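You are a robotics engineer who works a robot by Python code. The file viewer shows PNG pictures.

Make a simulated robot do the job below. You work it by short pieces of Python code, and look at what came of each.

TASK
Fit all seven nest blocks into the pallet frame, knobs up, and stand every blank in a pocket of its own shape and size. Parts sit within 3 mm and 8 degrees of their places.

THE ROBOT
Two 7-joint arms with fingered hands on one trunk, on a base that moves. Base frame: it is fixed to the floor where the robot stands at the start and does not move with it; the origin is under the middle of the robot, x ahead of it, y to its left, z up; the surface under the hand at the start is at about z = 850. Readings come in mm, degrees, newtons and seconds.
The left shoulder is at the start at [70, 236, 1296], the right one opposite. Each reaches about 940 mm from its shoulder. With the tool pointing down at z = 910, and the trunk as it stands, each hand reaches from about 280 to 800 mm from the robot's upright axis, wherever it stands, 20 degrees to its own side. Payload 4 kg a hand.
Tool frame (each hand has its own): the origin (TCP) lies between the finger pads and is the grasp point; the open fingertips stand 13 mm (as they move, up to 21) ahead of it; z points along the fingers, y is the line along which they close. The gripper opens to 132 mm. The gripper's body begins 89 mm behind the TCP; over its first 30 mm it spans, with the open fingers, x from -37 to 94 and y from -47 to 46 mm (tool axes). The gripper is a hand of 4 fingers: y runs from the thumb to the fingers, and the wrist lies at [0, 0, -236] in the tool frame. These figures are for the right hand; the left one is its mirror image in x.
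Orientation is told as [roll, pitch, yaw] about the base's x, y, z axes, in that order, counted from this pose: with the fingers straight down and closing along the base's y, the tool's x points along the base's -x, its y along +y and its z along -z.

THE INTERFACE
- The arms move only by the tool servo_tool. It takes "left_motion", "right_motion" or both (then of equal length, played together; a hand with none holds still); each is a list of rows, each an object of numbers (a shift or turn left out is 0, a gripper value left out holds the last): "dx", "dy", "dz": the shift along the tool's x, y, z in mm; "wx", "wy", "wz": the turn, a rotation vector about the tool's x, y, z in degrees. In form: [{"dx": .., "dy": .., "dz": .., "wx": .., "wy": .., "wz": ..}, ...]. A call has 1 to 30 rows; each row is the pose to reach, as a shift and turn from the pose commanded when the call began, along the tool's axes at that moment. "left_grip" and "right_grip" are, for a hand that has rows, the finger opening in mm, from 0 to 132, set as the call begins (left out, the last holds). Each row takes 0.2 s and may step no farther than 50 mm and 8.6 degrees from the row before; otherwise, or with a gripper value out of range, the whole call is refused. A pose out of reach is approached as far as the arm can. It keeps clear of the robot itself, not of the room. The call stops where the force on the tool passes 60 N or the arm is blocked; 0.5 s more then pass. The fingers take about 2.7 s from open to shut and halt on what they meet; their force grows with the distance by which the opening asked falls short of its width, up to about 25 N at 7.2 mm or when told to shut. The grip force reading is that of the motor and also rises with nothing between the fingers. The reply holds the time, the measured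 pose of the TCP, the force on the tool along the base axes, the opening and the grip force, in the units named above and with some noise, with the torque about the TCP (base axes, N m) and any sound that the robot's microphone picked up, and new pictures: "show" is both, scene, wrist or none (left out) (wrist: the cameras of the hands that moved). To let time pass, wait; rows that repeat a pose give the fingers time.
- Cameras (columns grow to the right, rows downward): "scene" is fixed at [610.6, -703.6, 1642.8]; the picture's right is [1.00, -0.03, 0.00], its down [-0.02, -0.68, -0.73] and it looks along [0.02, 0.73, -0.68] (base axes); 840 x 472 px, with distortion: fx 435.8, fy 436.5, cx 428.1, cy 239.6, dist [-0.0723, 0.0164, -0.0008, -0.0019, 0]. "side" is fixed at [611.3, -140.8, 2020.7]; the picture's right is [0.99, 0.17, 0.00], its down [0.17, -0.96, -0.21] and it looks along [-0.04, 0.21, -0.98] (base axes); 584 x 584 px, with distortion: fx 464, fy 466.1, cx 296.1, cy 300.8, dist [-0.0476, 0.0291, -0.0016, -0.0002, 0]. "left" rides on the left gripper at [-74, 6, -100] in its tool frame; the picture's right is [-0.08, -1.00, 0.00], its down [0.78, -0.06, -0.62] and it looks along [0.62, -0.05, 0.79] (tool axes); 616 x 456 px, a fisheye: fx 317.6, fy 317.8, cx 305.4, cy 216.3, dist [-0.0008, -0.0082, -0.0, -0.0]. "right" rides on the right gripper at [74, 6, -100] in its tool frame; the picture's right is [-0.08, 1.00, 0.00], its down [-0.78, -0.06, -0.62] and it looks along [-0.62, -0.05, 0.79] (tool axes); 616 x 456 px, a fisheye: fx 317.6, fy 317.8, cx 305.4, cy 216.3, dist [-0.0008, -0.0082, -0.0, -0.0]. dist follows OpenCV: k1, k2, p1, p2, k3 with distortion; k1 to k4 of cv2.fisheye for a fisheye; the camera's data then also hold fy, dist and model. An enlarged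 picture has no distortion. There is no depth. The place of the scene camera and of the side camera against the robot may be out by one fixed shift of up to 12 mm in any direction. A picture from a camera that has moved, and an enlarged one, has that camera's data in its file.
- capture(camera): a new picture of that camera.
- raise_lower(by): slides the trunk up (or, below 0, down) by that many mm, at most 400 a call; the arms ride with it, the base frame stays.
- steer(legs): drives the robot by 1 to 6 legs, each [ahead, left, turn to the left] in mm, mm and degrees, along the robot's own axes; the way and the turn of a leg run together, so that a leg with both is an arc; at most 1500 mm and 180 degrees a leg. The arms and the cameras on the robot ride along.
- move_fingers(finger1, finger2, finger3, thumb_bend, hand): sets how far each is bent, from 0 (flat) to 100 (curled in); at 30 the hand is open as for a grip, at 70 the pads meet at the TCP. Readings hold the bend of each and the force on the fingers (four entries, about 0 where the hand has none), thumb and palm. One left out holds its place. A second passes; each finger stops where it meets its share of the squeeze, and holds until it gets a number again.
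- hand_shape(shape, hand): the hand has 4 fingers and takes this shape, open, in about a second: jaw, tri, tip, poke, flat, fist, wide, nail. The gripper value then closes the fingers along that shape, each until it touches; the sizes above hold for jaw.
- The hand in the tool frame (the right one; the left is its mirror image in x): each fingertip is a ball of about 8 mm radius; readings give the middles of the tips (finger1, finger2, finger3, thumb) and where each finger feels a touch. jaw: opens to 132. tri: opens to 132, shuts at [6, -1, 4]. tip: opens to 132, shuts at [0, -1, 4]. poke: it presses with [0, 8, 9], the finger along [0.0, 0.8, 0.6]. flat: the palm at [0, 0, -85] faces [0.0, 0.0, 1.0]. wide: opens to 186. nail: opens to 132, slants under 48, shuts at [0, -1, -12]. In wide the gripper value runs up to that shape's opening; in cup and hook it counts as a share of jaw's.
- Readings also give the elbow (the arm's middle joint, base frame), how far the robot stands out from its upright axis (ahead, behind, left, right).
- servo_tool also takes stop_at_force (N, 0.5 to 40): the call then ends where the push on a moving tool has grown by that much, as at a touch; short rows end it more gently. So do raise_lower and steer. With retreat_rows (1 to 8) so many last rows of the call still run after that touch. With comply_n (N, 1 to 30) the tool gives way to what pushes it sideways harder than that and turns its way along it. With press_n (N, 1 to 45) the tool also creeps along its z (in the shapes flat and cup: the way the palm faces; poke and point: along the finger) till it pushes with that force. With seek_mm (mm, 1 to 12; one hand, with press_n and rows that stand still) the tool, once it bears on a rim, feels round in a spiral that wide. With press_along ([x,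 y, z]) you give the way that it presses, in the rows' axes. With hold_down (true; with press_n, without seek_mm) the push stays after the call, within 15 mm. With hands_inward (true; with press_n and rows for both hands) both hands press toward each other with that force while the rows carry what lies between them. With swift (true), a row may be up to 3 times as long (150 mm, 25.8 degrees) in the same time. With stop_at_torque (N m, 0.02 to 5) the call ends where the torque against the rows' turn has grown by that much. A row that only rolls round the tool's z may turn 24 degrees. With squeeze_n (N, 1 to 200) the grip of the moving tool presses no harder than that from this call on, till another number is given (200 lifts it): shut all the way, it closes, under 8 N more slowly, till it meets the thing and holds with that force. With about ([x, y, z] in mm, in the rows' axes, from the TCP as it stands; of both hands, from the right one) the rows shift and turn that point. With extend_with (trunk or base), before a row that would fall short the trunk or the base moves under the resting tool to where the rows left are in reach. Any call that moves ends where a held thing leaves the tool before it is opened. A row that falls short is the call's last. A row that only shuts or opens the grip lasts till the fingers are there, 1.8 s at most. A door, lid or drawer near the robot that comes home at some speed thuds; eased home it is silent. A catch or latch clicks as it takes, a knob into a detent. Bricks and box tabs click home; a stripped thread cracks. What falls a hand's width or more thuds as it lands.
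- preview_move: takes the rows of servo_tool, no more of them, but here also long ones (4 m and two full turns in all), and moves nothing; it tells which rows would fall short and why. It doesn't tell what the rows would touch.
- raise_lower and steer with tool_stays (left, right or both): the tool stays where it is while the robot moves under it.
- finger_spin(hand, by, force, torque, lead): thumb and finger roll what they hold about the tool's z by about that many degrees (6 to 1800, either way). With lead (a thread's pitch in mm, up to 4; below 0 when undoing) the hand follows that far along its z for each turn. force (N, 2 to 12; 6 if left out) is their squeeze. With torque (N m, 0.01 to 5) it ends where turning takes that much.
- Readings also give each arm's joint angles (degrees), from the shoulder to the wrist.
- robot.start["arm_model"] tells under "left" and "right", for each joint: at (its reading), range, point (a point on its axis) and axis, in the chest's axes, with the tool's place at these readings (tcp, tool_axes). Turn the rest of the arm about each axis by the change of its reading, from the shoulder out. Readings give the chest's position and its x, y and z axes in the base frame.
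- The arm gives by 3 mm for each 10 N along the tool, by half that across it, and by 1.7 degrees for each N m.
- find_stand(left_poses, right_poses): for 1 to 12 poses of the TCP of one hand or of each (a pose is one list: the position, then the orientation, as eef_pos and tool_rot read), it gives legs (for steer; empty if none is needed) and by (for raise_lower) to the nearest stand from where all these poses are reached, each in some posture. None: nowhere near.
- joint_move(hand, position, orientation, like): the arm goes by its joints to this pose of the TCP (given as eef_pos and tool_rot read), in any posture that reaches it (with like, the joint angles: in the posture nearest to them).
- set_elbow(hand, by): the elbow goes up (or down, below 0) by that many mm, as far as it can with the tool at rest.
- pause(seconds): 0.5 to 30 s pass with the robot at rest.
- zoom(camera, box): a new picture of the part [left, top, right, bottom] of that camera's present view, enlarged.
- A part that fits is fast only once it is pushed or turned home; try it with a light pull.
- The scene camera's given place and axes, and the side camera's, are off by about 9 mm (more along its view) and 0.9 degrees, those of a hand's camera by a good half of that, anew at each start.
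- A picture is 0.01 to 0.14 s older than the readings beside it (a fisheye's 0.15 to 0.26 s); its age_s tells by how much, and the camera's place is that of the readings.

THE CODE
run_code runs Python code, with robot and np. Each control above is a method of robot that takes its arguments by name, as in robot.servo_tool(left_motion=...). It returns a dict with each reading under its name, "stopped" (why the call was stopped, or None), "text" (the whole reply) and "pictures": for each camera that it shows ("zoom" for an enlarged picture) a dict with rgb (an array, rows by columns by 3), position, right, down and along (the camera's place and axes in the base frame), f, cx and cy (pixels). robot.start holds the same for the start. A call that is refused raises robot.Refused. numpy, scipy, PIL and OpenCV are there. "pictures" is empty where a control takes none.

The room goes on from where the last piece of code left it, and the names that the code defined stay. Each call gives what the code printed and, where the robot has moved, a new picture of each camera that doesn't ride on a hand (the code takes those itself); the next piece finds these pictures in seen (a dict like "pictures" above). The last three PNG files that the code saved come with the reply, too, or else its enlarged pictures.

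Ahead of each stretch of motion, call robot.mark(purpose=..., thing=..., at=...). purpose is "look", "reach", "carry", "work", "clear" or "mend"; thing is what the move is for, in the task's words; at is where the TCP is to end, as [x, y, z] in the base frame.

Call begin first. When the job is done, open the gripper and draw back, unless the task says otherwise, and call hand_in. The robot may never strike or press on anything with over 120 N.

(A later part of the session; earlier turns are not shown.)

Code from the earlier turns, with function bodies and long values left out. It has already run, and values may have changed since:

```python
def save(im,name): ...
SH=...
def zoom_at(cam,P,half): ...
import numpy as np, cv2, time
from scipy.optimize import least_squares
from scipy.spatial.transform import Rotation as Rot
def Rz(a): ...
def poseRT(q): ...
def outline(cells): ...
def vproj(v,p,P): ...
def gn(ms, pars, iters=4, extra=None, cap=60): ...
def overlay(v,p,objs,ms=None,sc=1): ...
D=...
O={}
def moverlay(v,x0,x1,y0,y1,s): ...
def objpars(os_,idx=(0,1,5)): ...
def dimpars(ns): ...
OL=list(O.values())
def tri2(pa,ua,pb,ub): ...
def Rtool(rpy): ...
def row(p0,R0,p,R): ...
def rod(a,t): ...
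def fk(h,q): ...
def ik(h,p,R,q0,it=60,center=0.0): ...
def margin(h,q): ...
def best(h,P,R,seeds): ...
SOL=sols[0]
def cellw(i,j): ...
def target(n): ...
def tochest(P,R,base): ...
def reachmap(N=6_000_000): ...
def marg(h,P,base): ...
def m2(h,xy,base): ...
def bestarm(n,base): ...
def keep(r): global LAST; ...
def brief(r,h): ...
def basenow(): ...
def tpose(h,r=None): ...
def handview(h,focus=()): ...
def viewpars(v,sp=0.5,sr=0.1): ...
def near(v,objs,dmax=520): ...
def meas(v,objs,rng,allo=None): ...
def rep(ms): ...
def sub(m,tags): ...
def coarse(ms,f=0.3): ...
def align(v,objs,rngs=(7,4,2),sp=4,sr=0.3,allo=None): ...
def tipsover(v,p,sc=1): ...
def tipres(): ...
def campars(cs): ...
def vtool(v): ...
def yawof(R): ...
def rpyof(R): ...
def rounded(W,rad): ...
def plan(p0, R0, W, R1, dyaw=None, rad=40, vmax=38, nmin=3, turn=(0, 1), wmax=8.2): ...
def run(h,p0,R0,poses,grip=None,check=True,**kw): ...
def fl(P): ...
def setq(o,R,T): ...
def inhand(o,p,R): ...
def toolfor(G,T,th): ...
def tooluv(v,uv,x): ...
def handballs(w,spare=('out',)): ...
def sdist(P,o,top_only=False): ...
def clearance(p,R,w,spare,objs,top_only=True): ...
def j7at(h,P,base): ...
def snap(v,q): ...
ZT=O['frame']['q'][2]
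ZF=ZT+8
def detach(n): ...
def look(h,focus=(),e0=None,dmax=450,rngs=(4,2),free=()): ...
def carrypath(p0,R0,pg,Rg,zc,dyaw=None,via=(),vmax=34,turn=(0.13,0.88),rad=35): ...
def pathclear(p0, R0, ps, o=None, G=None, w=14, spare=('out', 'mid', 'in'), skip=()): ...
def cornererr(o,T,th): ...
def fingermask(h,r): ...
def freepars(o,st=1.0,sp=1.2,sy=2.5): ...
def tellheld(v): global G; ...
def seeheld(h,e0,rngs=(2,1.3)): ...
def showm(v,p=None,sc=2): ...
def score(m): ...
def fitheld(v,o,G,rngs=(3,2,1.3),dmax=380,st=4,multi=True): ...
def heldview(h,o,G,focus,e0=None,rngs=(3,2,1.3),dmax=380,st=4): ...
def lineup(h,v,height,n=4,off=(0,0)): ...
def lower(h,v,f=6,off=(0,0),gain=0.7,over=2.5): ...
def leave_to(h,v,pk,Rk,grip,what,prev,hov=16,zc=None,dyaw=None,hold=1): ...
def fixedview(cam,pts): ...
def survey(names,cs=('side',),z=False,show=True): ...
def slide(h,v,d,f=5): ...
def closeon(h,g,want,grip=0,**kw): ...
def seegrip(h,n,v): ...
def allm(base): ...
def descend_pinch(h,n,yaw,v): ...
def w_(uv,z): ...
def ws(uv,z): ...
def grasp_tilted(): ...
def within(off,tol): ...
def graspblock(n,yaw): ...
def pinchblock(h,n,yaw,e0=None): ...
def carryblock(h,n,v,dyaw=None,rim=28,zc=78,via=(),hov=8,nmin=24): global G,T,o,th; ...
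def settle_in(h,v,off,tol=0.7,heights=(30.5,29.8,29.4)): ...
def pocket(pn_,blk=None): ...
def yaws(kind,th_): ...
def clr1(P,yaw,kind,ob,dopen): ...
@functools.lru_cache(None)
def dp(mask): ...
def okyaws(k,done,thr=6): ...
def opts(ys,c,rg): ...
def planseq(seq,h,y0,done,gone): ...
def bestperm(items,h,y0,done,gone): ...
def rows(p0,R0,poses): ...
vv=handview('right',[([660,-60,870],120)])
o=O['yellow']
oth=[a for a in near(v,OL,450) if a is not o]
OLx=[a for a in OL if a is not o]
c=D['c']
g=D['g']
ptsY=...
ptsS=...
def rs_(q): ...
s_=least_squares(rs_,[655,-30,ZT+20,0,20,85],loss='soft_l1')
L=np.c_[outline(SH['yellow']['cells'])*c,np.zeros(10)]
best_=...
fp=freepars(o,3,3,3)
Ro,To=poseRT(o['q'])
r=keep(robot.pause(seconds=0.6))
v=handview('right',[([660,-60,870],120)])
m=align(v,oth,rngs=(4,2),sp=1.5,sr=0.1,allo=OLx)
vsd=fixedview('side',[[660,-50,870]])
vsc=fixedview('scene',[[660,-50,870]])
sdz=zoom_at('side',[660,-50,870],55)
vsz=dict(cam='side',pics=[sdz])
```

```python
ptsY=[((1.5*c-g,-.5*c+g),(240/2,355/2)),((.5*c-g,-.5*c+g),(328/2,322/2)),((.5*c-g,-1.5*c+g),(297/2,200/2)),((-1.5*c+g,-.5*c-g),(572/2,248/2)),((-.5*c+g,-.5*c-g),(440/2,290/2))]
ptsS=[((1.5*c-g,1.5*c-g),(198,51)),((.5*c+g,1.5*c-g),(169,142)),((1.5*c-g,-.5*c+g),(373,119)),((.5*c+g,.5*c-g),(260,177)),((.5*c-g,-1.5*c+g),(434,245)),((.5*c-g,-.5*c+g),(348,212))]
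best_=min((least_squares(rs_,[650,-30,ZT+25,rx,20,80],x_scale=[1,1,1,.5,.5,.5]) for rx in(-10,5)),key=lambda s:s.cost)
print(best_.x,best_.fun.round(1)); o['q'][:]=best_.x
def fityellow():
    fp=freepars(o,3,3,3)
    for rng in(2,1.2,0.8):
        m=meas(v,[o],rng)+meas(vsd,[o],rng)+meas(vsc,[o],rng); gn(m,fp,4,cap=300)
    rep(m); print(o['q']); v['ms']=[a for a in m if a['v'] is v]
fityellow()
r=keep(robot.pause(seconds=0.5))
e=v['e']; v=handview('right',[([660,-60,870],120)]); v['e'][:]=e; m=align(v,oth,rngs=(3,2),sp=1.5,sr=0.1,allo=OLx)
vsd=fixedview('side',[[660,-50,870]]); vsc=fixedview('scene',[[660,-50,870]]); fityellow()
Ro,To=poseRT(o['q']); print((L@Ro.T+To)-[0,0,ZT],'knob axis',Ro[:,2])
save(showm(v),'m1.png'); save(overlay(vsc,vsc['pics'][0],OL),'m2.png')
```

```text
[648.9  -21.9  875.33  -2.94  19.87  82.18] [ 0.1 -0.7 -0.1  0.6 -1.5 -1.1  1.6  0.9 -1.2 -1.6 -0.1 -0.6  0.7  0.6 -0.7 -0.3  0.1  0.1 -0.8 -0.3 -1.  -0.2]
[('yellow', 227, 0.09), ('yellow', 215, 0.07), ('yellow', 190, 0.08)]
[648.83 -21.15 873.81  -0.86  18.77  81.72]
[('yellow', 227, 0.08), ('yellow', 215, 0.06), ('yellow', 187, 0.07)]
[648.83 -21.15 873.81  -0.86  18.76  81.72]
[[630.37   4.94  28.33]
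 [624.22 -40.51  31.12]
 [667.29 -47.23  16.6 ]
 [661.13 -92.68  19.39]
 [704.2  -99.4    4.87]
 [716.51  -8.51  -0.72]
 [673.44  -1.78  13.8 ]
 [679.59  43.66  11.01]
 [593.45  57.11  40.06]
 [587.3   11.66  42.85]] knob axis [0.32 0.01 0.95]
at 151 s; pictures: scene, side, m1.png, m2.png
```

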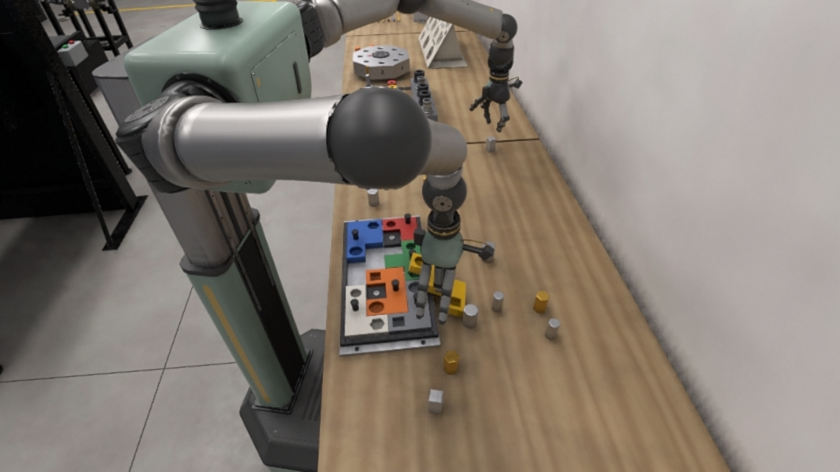

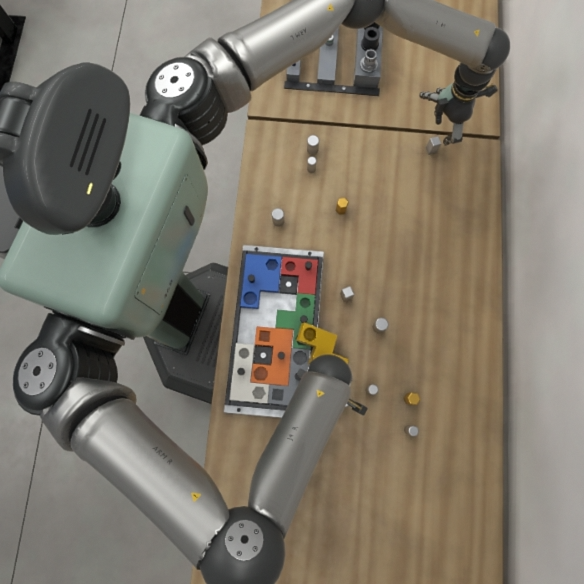

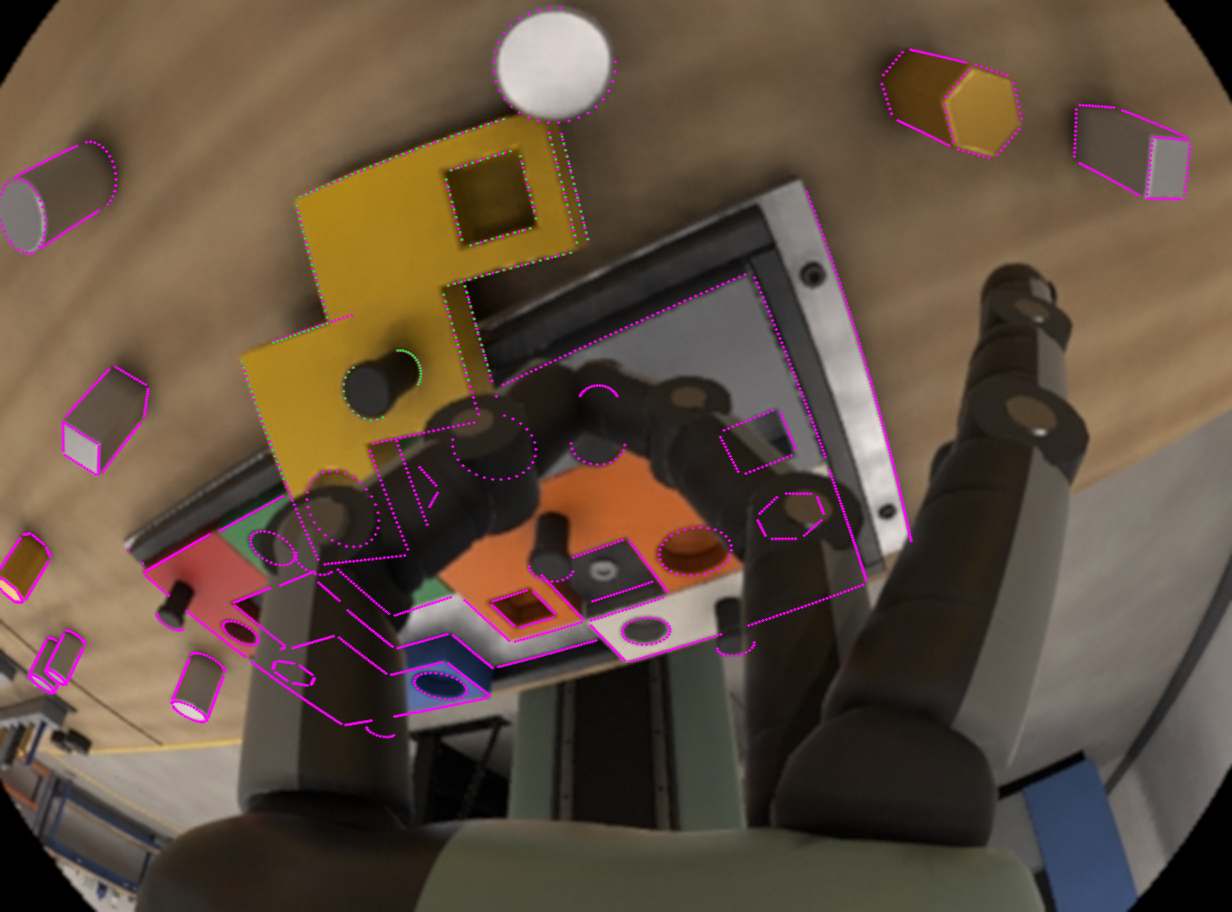

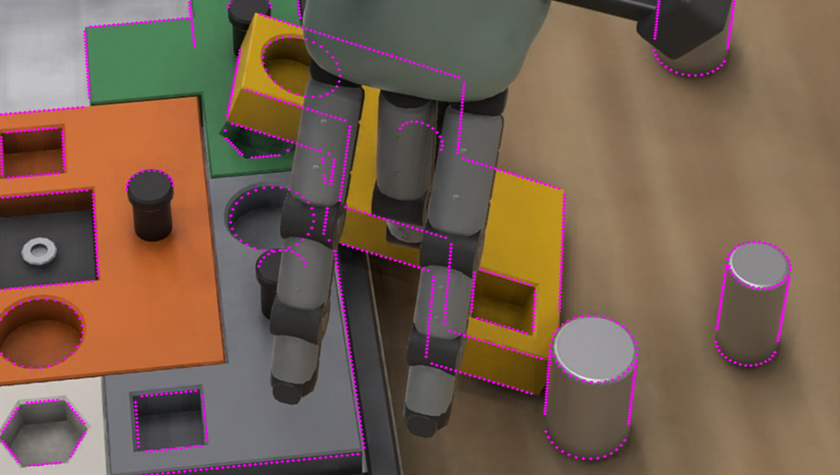

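```python
h='right'; n='yellow'; WR=np.array([0,-1.3,36.6])
def grasp6():
    Ro,To=poseRT(O[n]['q']); Rk=Ro@Rtool([0,0,45]); return To-Rk@WR,Rk,Ro[:,2]
def look6(e0):
    v=handview(h,[(O[n]['q'][:3]+[0,0,30],80)]); v['e'][:]=e0; ob=near(v,OL,420); align(v,ob,rngs=(4,2),sp=1.5,sr=0.1)
    fp=freepars(O[n],0.7,0.7,0.7)
    for rng in(1.3,0.8): m=meas(v,ob,rng); gn(m,viewpars(v,1.5,0.1)+fp,3,cap=150)
    rep(m); v['ms']=m; p0,R0=vtool(v); print('block',O[n]['q'],'in tool',inhand(O[n],p0,R0)[1]); return v
pk,Rk,ax=grasp6(); p0,R0=vtool(v)
ps=plan(p0,R0,[pk+ax*55,pk+ax*20],Rk,nmin=9,rad=25,turn=(0,0.85)); print(rpyof(Rk),pathclear(p0,R0,ps,w=34,spare=('out',)))
robot.mark(purpose='mend',thing='yellow nest block',at=fl(pk))
run(h,p0,R0,ps,grip=34)
v=look6(v['e']); p0,R0=vtool(v); pk,Rk,ax=grasp6(); s0=(p0-pk)@ax
run(h,p0,R0,[(pk+ax*s0*u,Rk) for u in(0.65,0.3,0.05,-0.02)],check=False)
v=look6(v['e'])
save(showm(v),'m1.png')
```

```text
[ 15.72 -10.4  125.28] {'held': (99, None), 'hand': (8.9, 'yellow', 9)}
t 153.4 stopped None | pos [666.0, -20.8, 926.7] rot [15.9, -10.5, 125.4] F [-0.2, 0.5, 0.2] M [-0.02, -0.02, 0.01] w 34.9 gf 0.0 
   tips [-0.8, 24.9, 5.3] [0.0, -26.1, 3.8] ff [0.1, 0.0, 0.0, 0.0, 0.0, 0.1] q [96.3, 6.8, -120.8, 89.3, -66.6, 24.2, -55.3]
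    ["right joints allow a turn about the tool's z of: [230.0, -130.0]"]
[('white', 138, 0.14), ('yellow', 295, 0.04), ('orange', 71, 0.23), ('blue', 224, 0.29), ('green', 89, 0.18), ('red', 143, 0.23), ('gray', 123, 0.57), ('frame', 70, 0.11), ('rl3', 68, 0.15)]
block [649.01 -21.35 873.83  -0.94  18.72  81.76] in tool [ 0.94 -2.03 56.  ]
t 154.5 stopped None | pos [661.3, -21.5, 907.2] rot [15.5, -10.3, 125.4] F [0.4, 0.1, 0.0] M [0.0, 0.03, -0.04] w 34.9 gf 0.1 
   tips [-0.8, 24.9, 5.3] [0.0, -26.1, 3.8] ff [0.0, 0.1, 0.0, 0.0, 0.0, 0.1] q [94.3, 6.7, -121.6, 89.0, -65.4, 22.0, -55.1]
    ["right joints allow a turn about the tool's z of: [230.0, -130.0]"]
[('white', 78, 0.13), ('yellow', 281, 0.04), ('orange', 56, 0.11), ('blue', 212, 0.34), ('green', 95, 0.25), ('red', 140, 0.28), ('gray', 118, 0.5), ('frame', 68, 0.12), ('rl3', 37, 0.38)]
block [649.1  -21.33 873.75  -0.89  18.77  81.77] in tool [-0.8   0.56 36.88]
at 155 s; pictures: scene, side, m1.png
```

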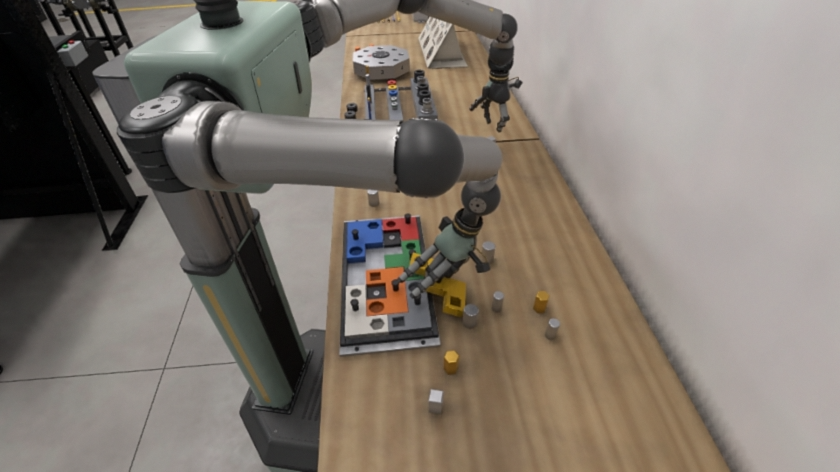

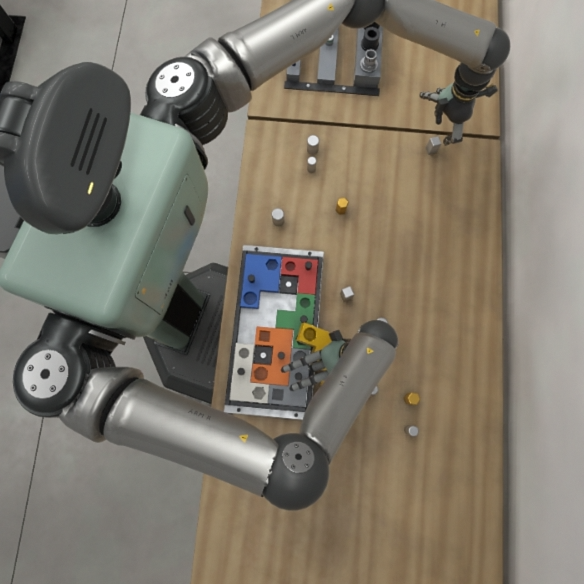

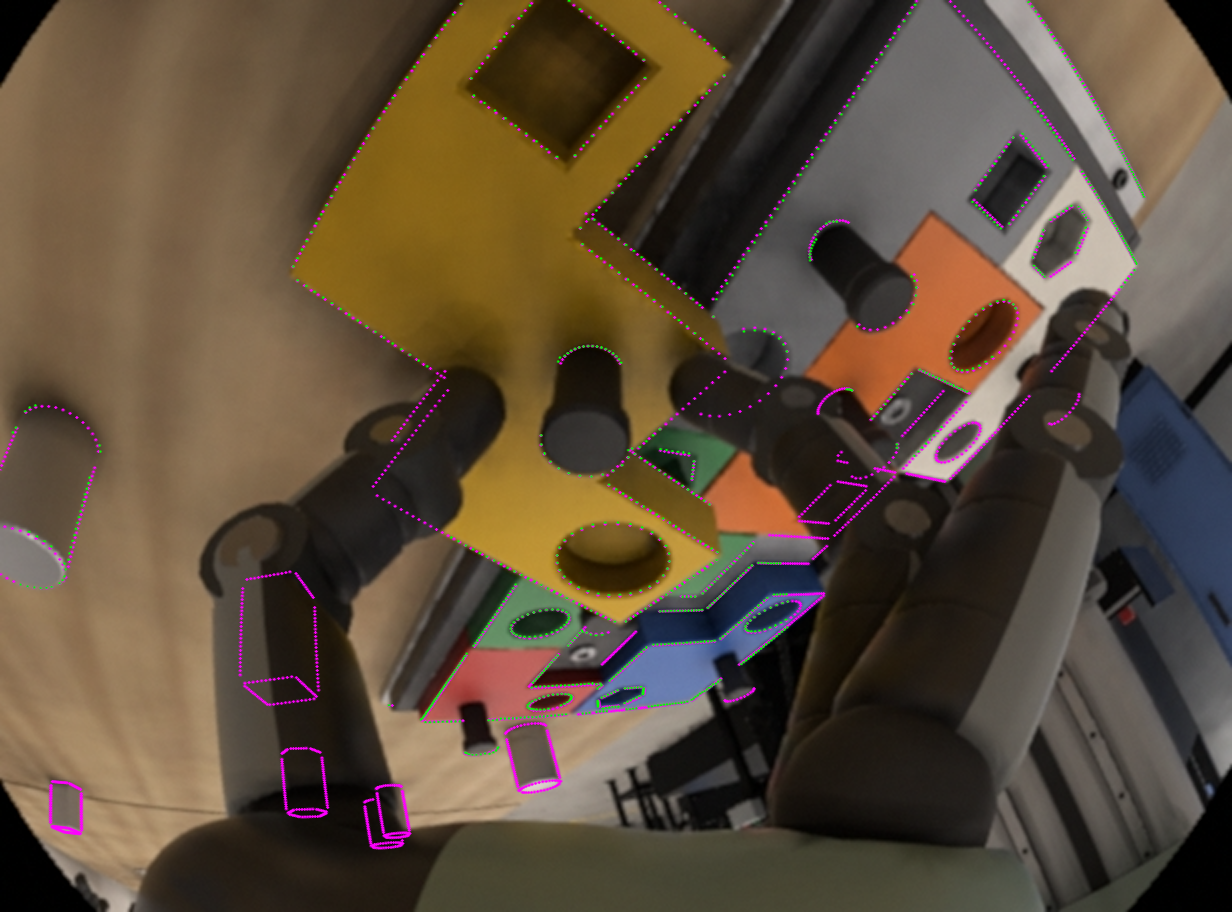

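```python
for k in range(3):
    p0,R0=vtool(v); d=inhand(O[n],p0,R0)[1]-WR
    if abs(d[0])<0.55 and abs(d[1])<1.5 and abs(d[2])<1.3: break
    r=keep(robot.servo_tool(right_motion=[dict(dx=float(d[0]*0.8),dy=float(d[1]*0.8),dz=float(d[2]*0.6))])); v=look6(v['e'])
p0,R0=vtool(v); d=inhand(O[n],p0,R0)[1]-WR
if abs(d[0])<0.7 and abs(d[1])<1.8 and abs(d[2])<1.5:
    r=keep(robot.servo_tool(right_motion=[dict(dz=0)],right_grip=0)); brief(r,h); print(r['right_touch']); v=look6(v['e'])
save(showm(v,v['pics'][-1],1),'m1.png')
```

```text
[('white', 83, 0.14), ('yellow', 282, 0.04), ('orange', 50, 0.11), ('blue', 212, 0.34), ('green', 94, 0.24), ('red', 140, 0.29), ('gray', 117, 0.5), ('frame', 68, 0.11), ('rl3', 35, 0.33)]
block [649.12 -21.3  873.76  -0.9   18.78  81.78] in tool [-0.64 -0.89 36.9 ]
[('white', 81, 0.15), ('yellow', 280, 0.04), ('orange', 50, 0.12), ('blue', 213, 0.31), ('green', 95, 0.23), ('red', 140, 0.28), ('gray', 117, 0.48), ('frame', 67, 0.1), ('rl3', 34, 0.25)]
block [649.09 -21.28 873.67  -0.88  18.79  81.77] in tool [-0.06 -1.68 36.82]
t 158.1 stopped None | pos [661.3, -22.7, 907.6] rot [15.5, -10.3, 125.4] F [-0.5, 0.9, -0.1] M [-0.01, 0.07, -0.01] w 13.4 gf 25.1 
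   tips [-0.6, 10.4, 3.3] [-0.4, -16.0, 1.2] ff [0.0, 21.2, 0.0, 0.0, 21.4, 0.0] q [94.3, 6.8, -121.5, 89.4, -65.4, 21.9, -54.9]
    ["right joints allow a turn about the tool's z of: [230.0, -130.0]"]
[None, [0.5, 5.6, 4.4], None, [-0.1, -8.4, 2.1]]
[('white', 81, 0.16), ('yellow', 258, 0.04), ('orange', 26, 0.08), ('blue', 149, 0.3), ('green', 80, 0.29), ('red', 140, 0.26), ('gray', 127, 0.46), ('frame', 66, 0.13), ('rl3', 33, 0.35)]
block [649.03 -21.61 873.6   -0.84  18.83  81.63] in tool [ 0.47 -1.73 36.02]
at 158 s; pictures: scene, side, m1.png
```

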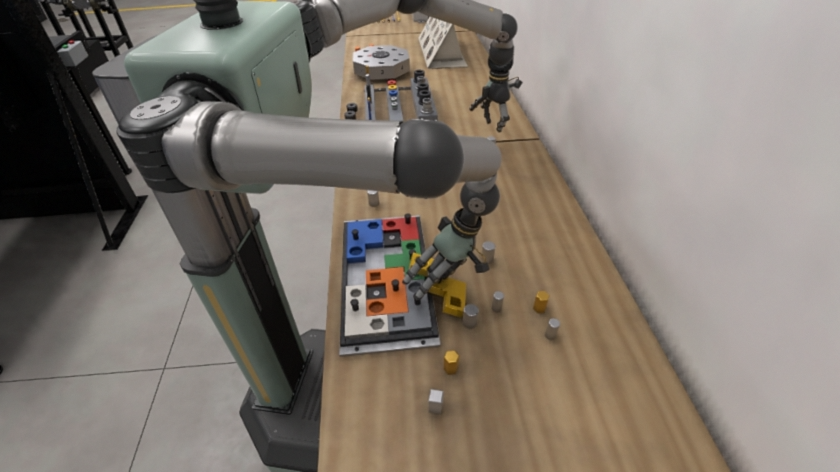

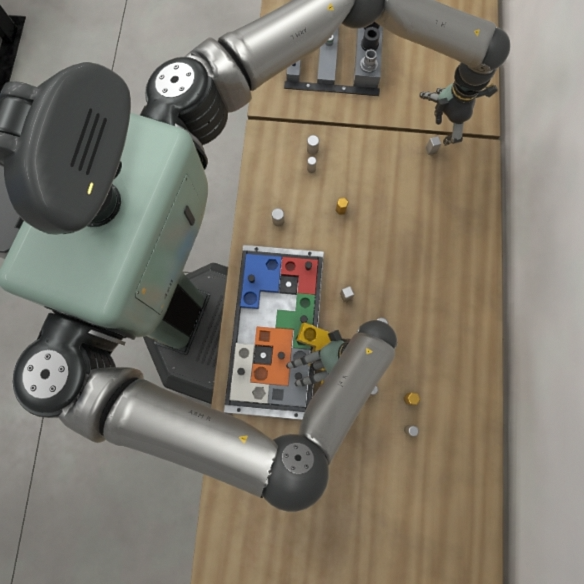

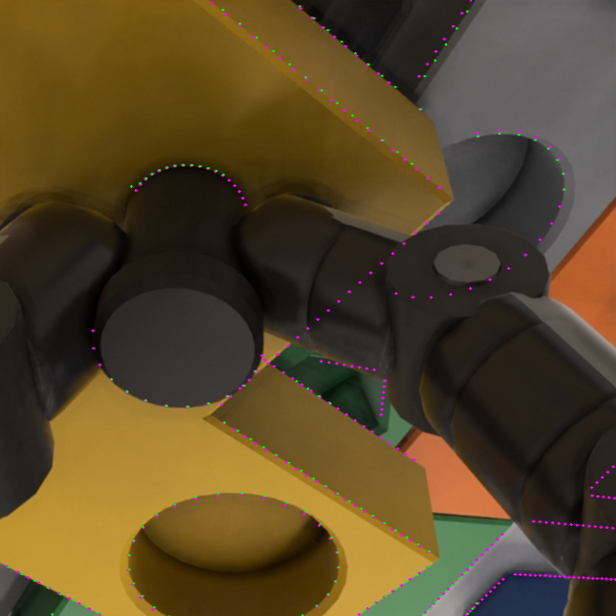

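```python
p0,R0=vtool(v); o=detach(n); G=inhand(o,p0,R0); T,th=target(n); T[2]=ZF
Ro,To=poseRT(o['q']); w=Rot.from_matrix(Rz(o['q'][5])@Ro.T).as_rotvec(); sm=lambda u:(lambda t:t*t*(3-2*t))(np.clip(u,0,1))
ps=[]
for i in range(1,15):
    u=i/14; Rb=Rot.from_rotvec(w*sm((u-0.25)/0.75)).as_matrix()@Ro; Tb=To+np.array([-9*sm(u),-0.5*sm(u),44*sm(u)]); R=Rb@G[0].T; ps.append((Tb-R@G[1],R))
print([pathclear(*ps[i],[ps[i+1]],o,G)['held'] for i in range(0,13)])
robot.mark(purpose='mend',thing='yellow nest block',at=fl(ps[-1][0]))
r=run(h,p0,R0,ps); assert r['stopped'] is None; print(r['right_touch'])
v=seeheld(h,v['e'],(3,2,1.3)); print(G[1])
save(showm(v),'m1.png')
```

```text
[(2.8, 'green', 1), (2.8, 'green', 1), (1.8, 'green', 1), (1.5, 'green', 1), (1.5, 'green', 1), (2.0, 'green', 1), (4.4, 'green', 1), (6.2, 'green', 1), (7.9, 'rl4', 1), (10.5, 'green', 1), (12.1, 'green', 1), (13.3, 'green', 1), (13.9, 'green', 1)]
t 161.4 stopped None | pos [637.1, -22.0, 954.2] rot [-0.2, -0.1, 127.1] F [0.2, 1.1, -2.9] M [-0.04, 0.02, 0.0] w 13.3 gf 25.4 
   tips [-0.6, 10.4, 3.3] [-0.4, -16.0, 1.2] ff [0.1, 21.4, 0.0, 0.0, 21.4, 0.0] q [101.2, 15.0, -117.9, 116.1, -62.7, -1.2, -37.9]
    ["right joints allow a turn about the tool's z of: [210.0, -140.0]"]
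[None, [-0.4, 5.9, 3.8], None, [0.3, -9.0, 2.0]]
scores [810, 809, 810, 449, 810]
[('white', 93, 0.12), ('orange', 35, 0.08), ('blue', 184, 0.17), ('red', 110, 0.15), ('gray', 111, 0.39), ('frame', 71, 0.12), ('sq2', 17, 0.1), ('rl3', 87, 0.15), ('rs2', 10, 0.08), ('rl4', 12, 0.62), ('yellow', 264, 0.04)]
e [ 2.36  2.71 -0.38 -0.18  0.12 -0.15] sd [0.24 0.2  0.17 0.04 0.05 0.03 0.15 0.16 0.21 0.23 0.21 0.08]
block [639.58 -22.2  917.77  -0.02   0.41  81.92] height 66.4 | slip [0.01 0.07 0.15] [-0.13 -0.22 -0.23]
off (frame axes): knob [126.59 -90.28] turn -102.69 corners x 64.95 233.06 y -241.57 61.02 z 65.9 66.9
[ 0.48 -1.66 36.17]
at 161 s; pictures: scene, side, m1.png
```

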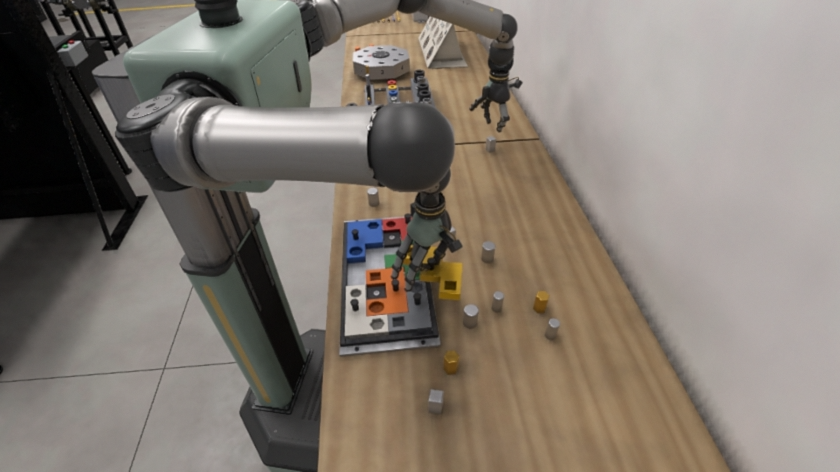

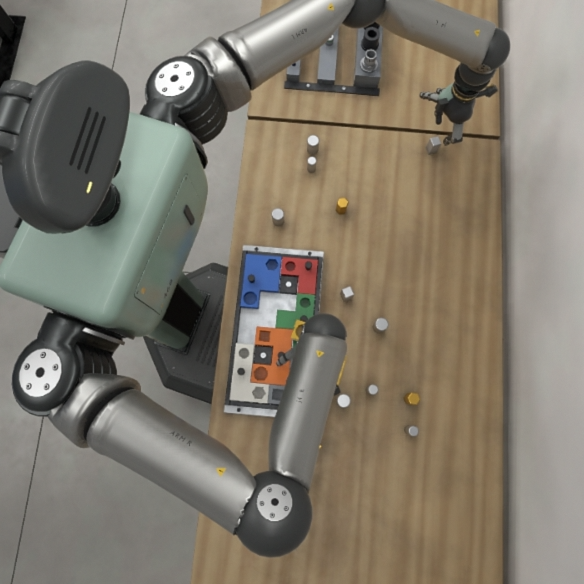

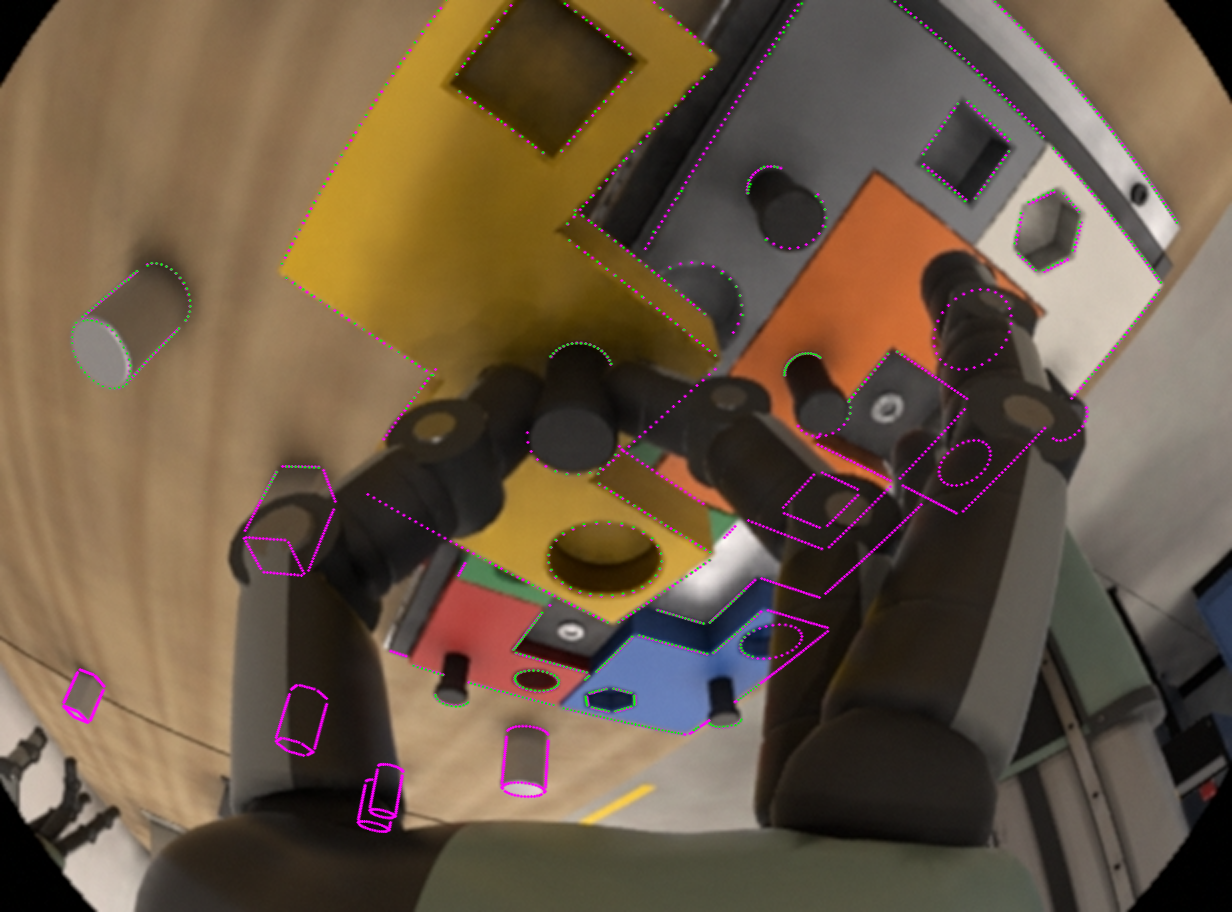

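```python
survey(['white','orange','blue','red','green'])
p0,R0=vtool(v); pg,Rg=toolfor(G,[T[0]-0.7,T[1]+0.3,ZT+28+7],th); dy=(yawof(Rg)-yawof(R0))%360
pm=np.r_[(p0[:2]+pg[:2])/2,p0[2]-2]; Rm=Rz(dy*0.55)@R0
psA=plan(p0,R0,[pm],Rm,nmin=24); print(pathclear(p0,R0,psA,o,G))
robot.mark(purpose='carry',thing='yellow nest block',at=fl(pg-[0,0,27]))
r=run(h,p0,R0,psA); assert r['stopped'] is None; print(r['right_touch'])
Gold=G; v=seeheld(h,v['e'],(3,2,1.3)); print(G[1])
if np.abs(G[1]-Gold[1]).max()<0.6 and np.degrees(Rot.from_matrix(G[0]@Gold[0].T).magnitude())<1.5:
    p0,R0=vtool(v); pg,Rg=toolfor(G,[T[0]-0.7,T[1]+0.3,ZT+28+7],th)
    psB=plan(p0,R0,[np.r_[pg[:2],p0[2]],pg],Rg,rad=18,nmin=28,turn=(0,0.7)); c_=pathclear(p0,R0,psB,o,G); print(c_); assert c_['held'][0]>4
    r=run(h,p0,R0,psB); assert r['stopped'] is None; print(r['right_touch'])
    v=seeheld(h,v['e'],(3,2,1.3)); print(G[1])
save(showm(v),'m1.png')
```

```text
white off [-0.74  0.41] turn -0.0 z 8.0 [0. 0.] [('side', 186, 0.04)]
orange off [-0.85  0.36] turn -0.08 z 8.0 [0. 0.] [('side', 149, 0.05)]
blue off [-0.92  0.5 ] turn 0.0 z 8.0 [0. 0.] [('side', 258, 0.05)]
red off [0.31 0.3 ] turn 0.25 z 8.0 [0. 0.] [('side', 152, 0.05)]
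green off [-0.    0.85] turn 0.15 z 8.0 [0. 0.] [('side', 119, 0.07)]
{'held': (11.4, 'green', 23), 'hand': (36.3, 'gray', 21)}
t 167.2 stopped None | pos [572.5, 15.4, 951.2] rot [0.2, 0.2, -176.6] F [0.2, 0.7, -3.3] M [0.0, 0.03, 0.02] w 13.0 gf 25.4 
   tips [-0.6, 10.4, 3.3] [-0.1, -15.1, 2.1] ff [0.0, 20.3, 0.0, 0.0, 20.5, 0.0] q [104.1, 5.7, -119.6, 124.7, -59.3, -4.0, -78.1]
    ["right joints allow a turn about the tool's z of: [250.0, -100.0]"]
[None, [1.1, 5.1, 4.6], None, [1.2, -9.3, 1.8]]
scores [806, 806, 806, 806, 806]
[('orange', 39, 0.27), ('blue', 119, 0.16), ('green', 34, 0.16), ('red', 109, 0.12), ('gray', 70, 0.25), ('frame', 53, 0.56), ('sq2', 23, 0.22), ('yellow', 269, 0.05)]
e [ 1.33  3.6   1.19  0.02  0.   -0.01] sd [0.27 0.29 0.15 0.05 0.07 0.05 0.17 0.18 0.2  0.31 0.15 0.09]
block [575.07  18.07 915.49  -0.7    1.28 137.87] height 64.1 | slip [ 1.77 -0.15  0.97] [ 0.04 -1.3   0.36]
off (frame axes): knob [ 65.52 -44.95] turn -46.74 corners x 22.58 122.92 y -116.84 26.93 z 61.9 66.4
[ 2.25 -1.81 37.15]
at 167 s; pictures: scene, side, m1.png
```

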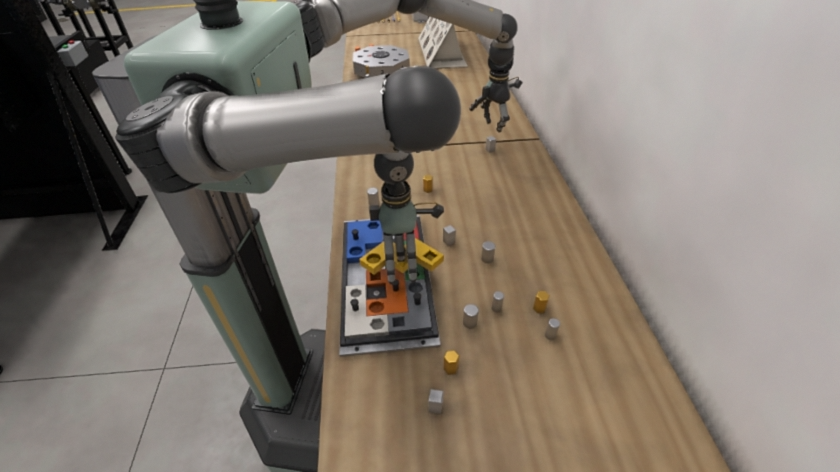

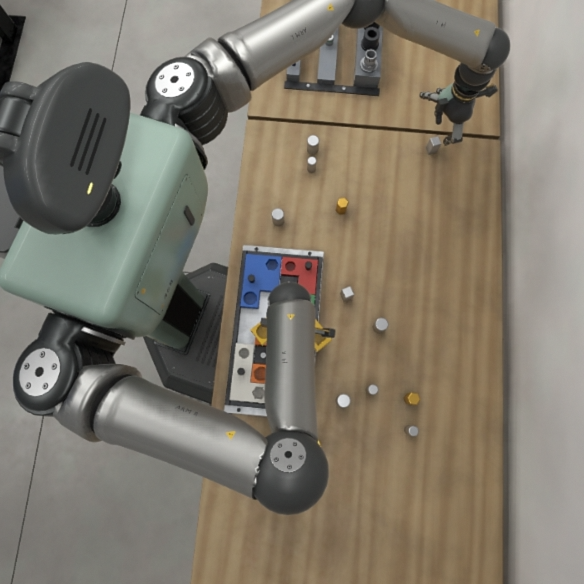

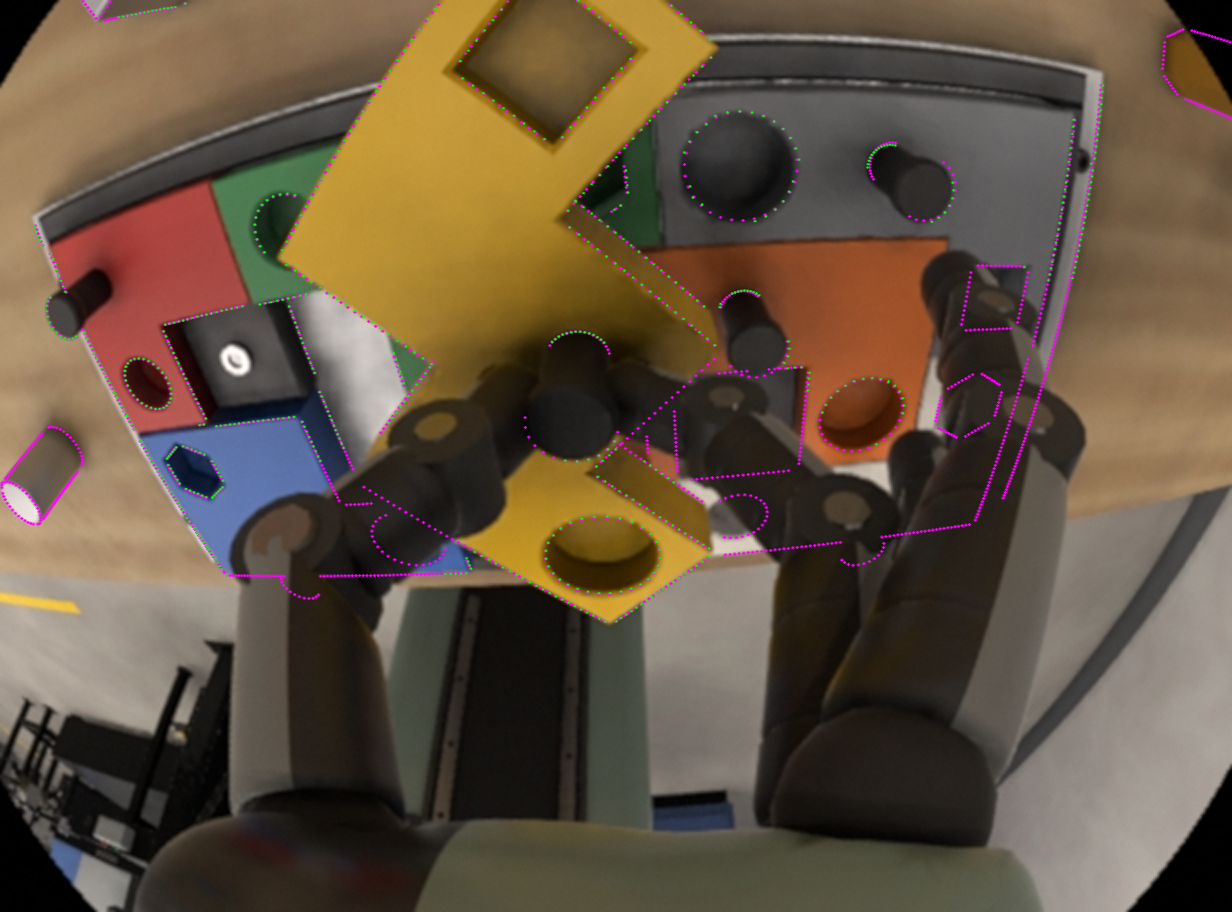

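```python
p0,R0=vtool(v); Tw=np.array([T[0]-17,T[1],ZT+32.]); pg,Rg=toolfor(G,Tw,o['q'][5])
psB=plan(p0,R0,[np.r_[pg[:2],p0[2]],pg],Rg,rad=15,nmin=14,turn=(0,0.7)); c_=pathclear(p0,R0,psB,o,G); print(c_,[pathclear(*psB[i],[psB[i+1]],o,G)['held'] for i in range(0,13)])
Ro,To=poseRT(np.r_[Tw,0,0,o['q'][5]]); Pp=np.array([np.r_[(L[i-1]+(L[i]-L[i-1])*u)[:2],10] for i in range(10) for u in np.linspace(0,1,20)])@Ro.T+To
print({k:round(float(np.linalg.norm(Pp[:,:2]-O[k]['q'][:2],axis=1).min()-9),1) for k in SOL if k!='yellow'})
assert c_['held'][0]>3
r=run(h,p0,R0,psB); assert r['stopped'] is None; print(r['right_touch'])
v=seeheld(h,v['e'],(3,2,1.3)); print(G[1])
save(showm(v),'m1.png')
```

```text
{'held': (2.1, 'green', 11), 'hand': (29.9, 'white', 14)} [(10.9, 'green', 1), (10.7, 'green', 1), (10.6, 'green', 1), (10.6, 'green', 1), (10.8, 'green', 1), (11.0, 'green', 1), (11.2, 'green', 1), (11.3, 'green', 1), (5.4, 'green', 1), (2.1, 'green', 1), (4.5, 'green', 1), (4.5, 'green', 1), (4.0, 'orange', 1)]
{'white': 101.1, 'gray': 105.1, 'orange': 49.5, 'green': 2.7, 'blue': 16.1, 'red': 95.3}
Traceback (most recent call last):
  File "code76", line 6, in <module>
    assert c_['held'][0]>3
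           ^^^^^^^^^^^^^^^
AssertionError
at 167 s; pictures: none, as the robot has not moved
```

```python
Tw=np.array([T[0]-23,T[1]-3,ZT+32.5]); pg,Rg=toolfor(G,Tw,o['q'][5])
psB=plan(p0,R0,[np.r_[pg[:2],p0[2]],pg],Rg,rad=9,nmin=15,turn=(0,0.7)); c_=pathclear(p0,R0,psB,o,G); print(c_,[pathclear(*psB[i],[psB[i+1]],o,G)['held'][0] for i in range(0,14)])
assert c_['held'][0]>4
r=run(h,p0,R0,psB); assert r['stopped'] is None; print(r['right_touch'])
v=seeheld(h,v['e'],(3,2,1.3)); print(G[1])
save(showm(v),'m1.png')
```

```text
{'held': (4.5, 'orange', 15), 'hand': (28.9, 'white', 15)} [10.8, 10.7, 10.6, 10.6, 10.7, 10.9, 11.1, 11.3, 11.9, 10.2, 9.4, 10.6, 6.0, 4.5]
t 170.5 stopped None | pos [479.4, 52.4, 919.1] rot [-0.7, 1.8, -176.4] F [-0.9, 1.0, -2.2] M [-0.04, 0.01, -0.02] w 12.9 gf 24.6 
   tips [-0.6, 10.4, 3.3] [-0.1, -15.1, 2.1] ff [0.1, 20.4, 0.0, 0.0, 20.3, 0.0] q [97.8, -7.2, -120.5, 131.8, -61.0, -16.2, -59.6]
    ["right joints allow a turn about the tool's z of: [230.0, -110.0]"]
[None, [0.8, 5.2, 3.7], None, [0.6, -9.1, 1.8]]
scores [785, 785, 785, 404, 785]
[('white', 136, 0.13), ('orange', 171, 0.06), ('blue', 134, 0.08), ('green', 37, 0.04), ('red', 83, 0.14), ('frame', 17, 0.11), ('yellow', 260, 0.04)]
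e [ 0.71  3.48  1.37  0.05 -0.04  0.03] sd [0.2  0.15 0.11 0.03 0.07 0.03 0.11 0.12 0.18 0.3  0.15 0.08]
block [482.71  54.36 883.32   0.49   0.22 138.35] height 32.0 | slip [-0.13 -0.    0.06] [ 0.06 -0.27 -0.09]
off (frame axes): knob [-23.63  -1.36] turn -46.26 corners x -66.33 33.25 y -72.42 69.69 z 31.5 32.6
[ 2.12 -1.81 37.21]
at 171 s; pictures: scene, side, m1.png
```

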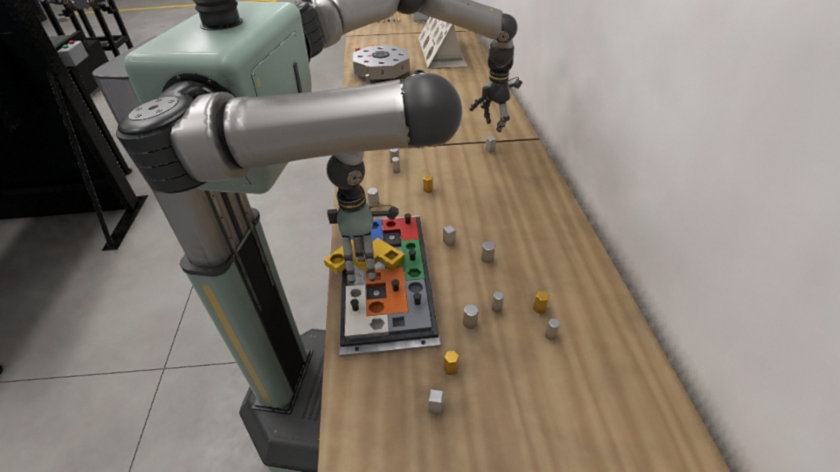

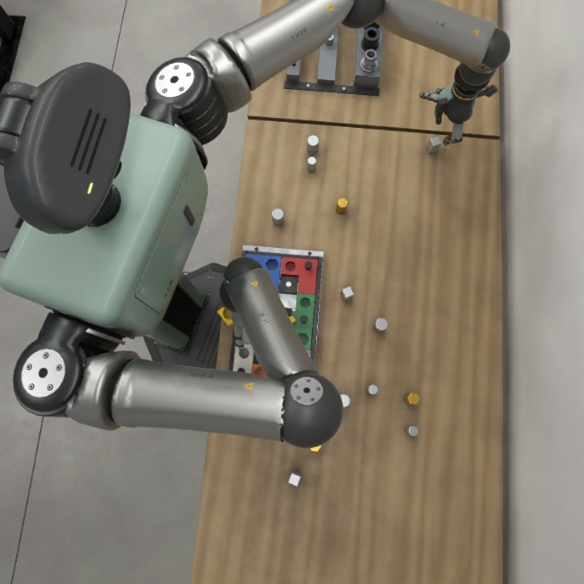

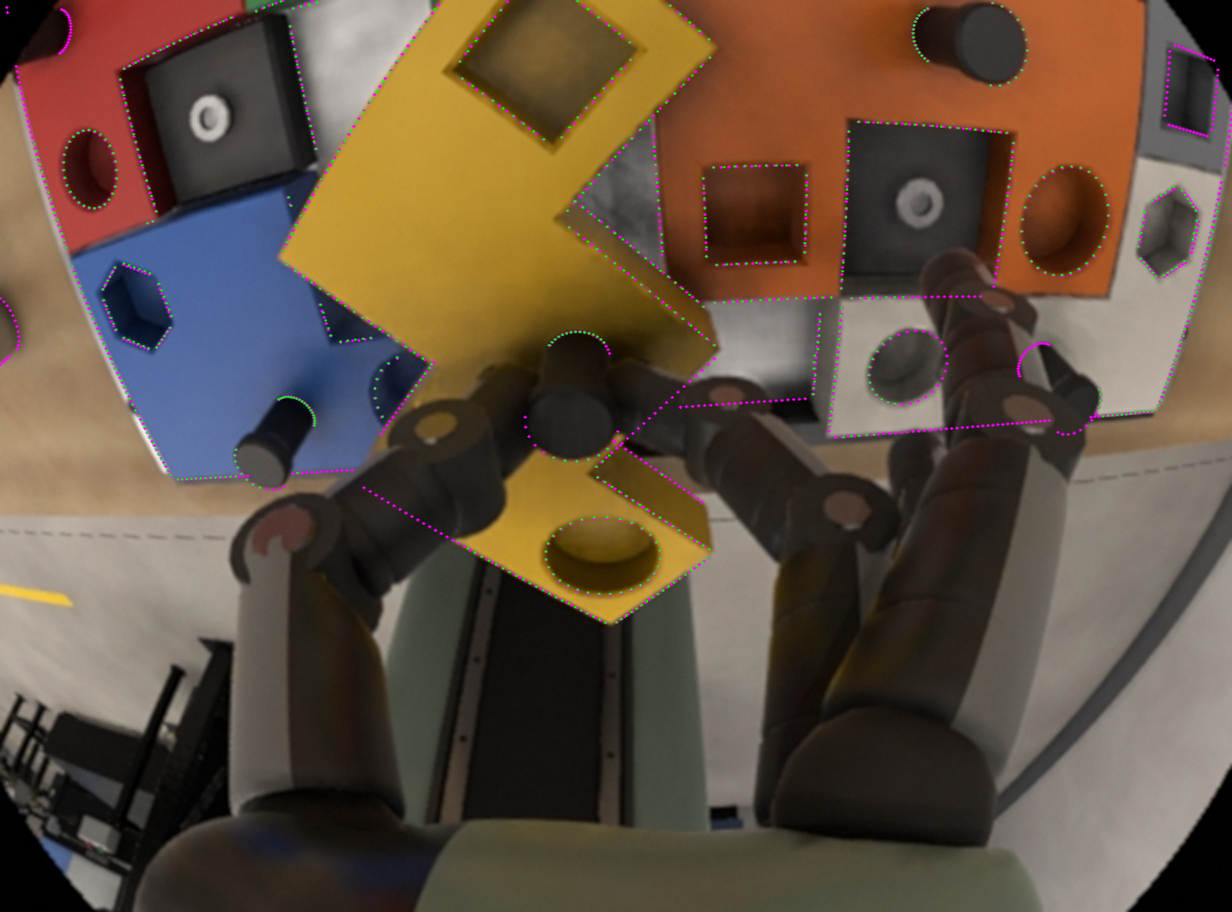

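```python
p0,R0=vtool(v); Tw=np.array([T[0]-13,T[1]-1.5,ZT+32.5]); pg,Rg=toolfor(G,Tw,o['q'][5]+23)
ps=plan(p0,R0,[pg],Rg,nmin=20); print([pathclear(*ps[i],[ps[i+1]],o,G)['held'] for i in range(0,19,3)],pathclear(p0,R0,ps,o,G))
r=run(h,p0,R0,ps); assert r['stopped'] is None; print(r['right_touch'])
v=seeheld(h,v['e'],(3,2,1.3)); print(G[1])
save(showm(v,sc=1),'m1.png')
```

```text
[(3.5, 'orange', 1), (3.6, 'orange', 1), (3.8, 'orange', 1), (4.0, 'green', 1), (4.2, 'green', 1), (4.4, 'green', 1), (4.5, 'green', 1)] {'held': (3.5, 'orange', 2), 'hand': (11.7, 'orange', 17)}
t 174.9 stopped None | pos [491.9, 51.8, 920.2] rot [-0.2, 1.8, -153.6] F [0.4, -0.1, -2.8] M [-0.06, 0.02, 0.04] w 12.9 gf 24.9 
   tips [-0.6, 10.4, 3.3] [-0.1, -15.1, 2.1] ff [0.0, 20.7, 0.1, 0.0, 20.7, 0.1] q [99.7, -6.8, -121.9, 130.4, -58.0, -14.8, -84.8]
    ["right joints allow a turn about the tool's z of: [260.0, -90.0]"]
[None, [1.0, 4.6, 3.6], None, [0.2, -8.9, 2.5]]
scores [829, 829, 829, 396, 829]
[('white', 11, 0.04), ('orange', 79, 0.09), ('blue', 155, 0.09), ('green', 53, 0.14), ('red', 33, 0.09), ('gray', 107, 0.39), ('frame', 53, 0.2), ('yellow', 276, 0.04)]
e [-0.49  3.64  0.56  0.05 -0.05  0.04] sd [0.22 0.2  0.11 0.05 0.07 0.04 0.13 0.12 0.19 0.26 0.23 0.08]
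block [492.37  56.56 883.75   0.72   0.98 161.27] height 32.4 | slip [-0.31 -0.3  -0.01] [ 1.11 -0.54 -0.07]
off (frame axes): knob [-13.81   0.05] turn -23.33 corners x -39.23 15.37 y -32.88 32.98 z 31.2 34.0
[ 1.82 -2.12 37.2 ]
at 175 s; pictures: scene, side, m1.png
```

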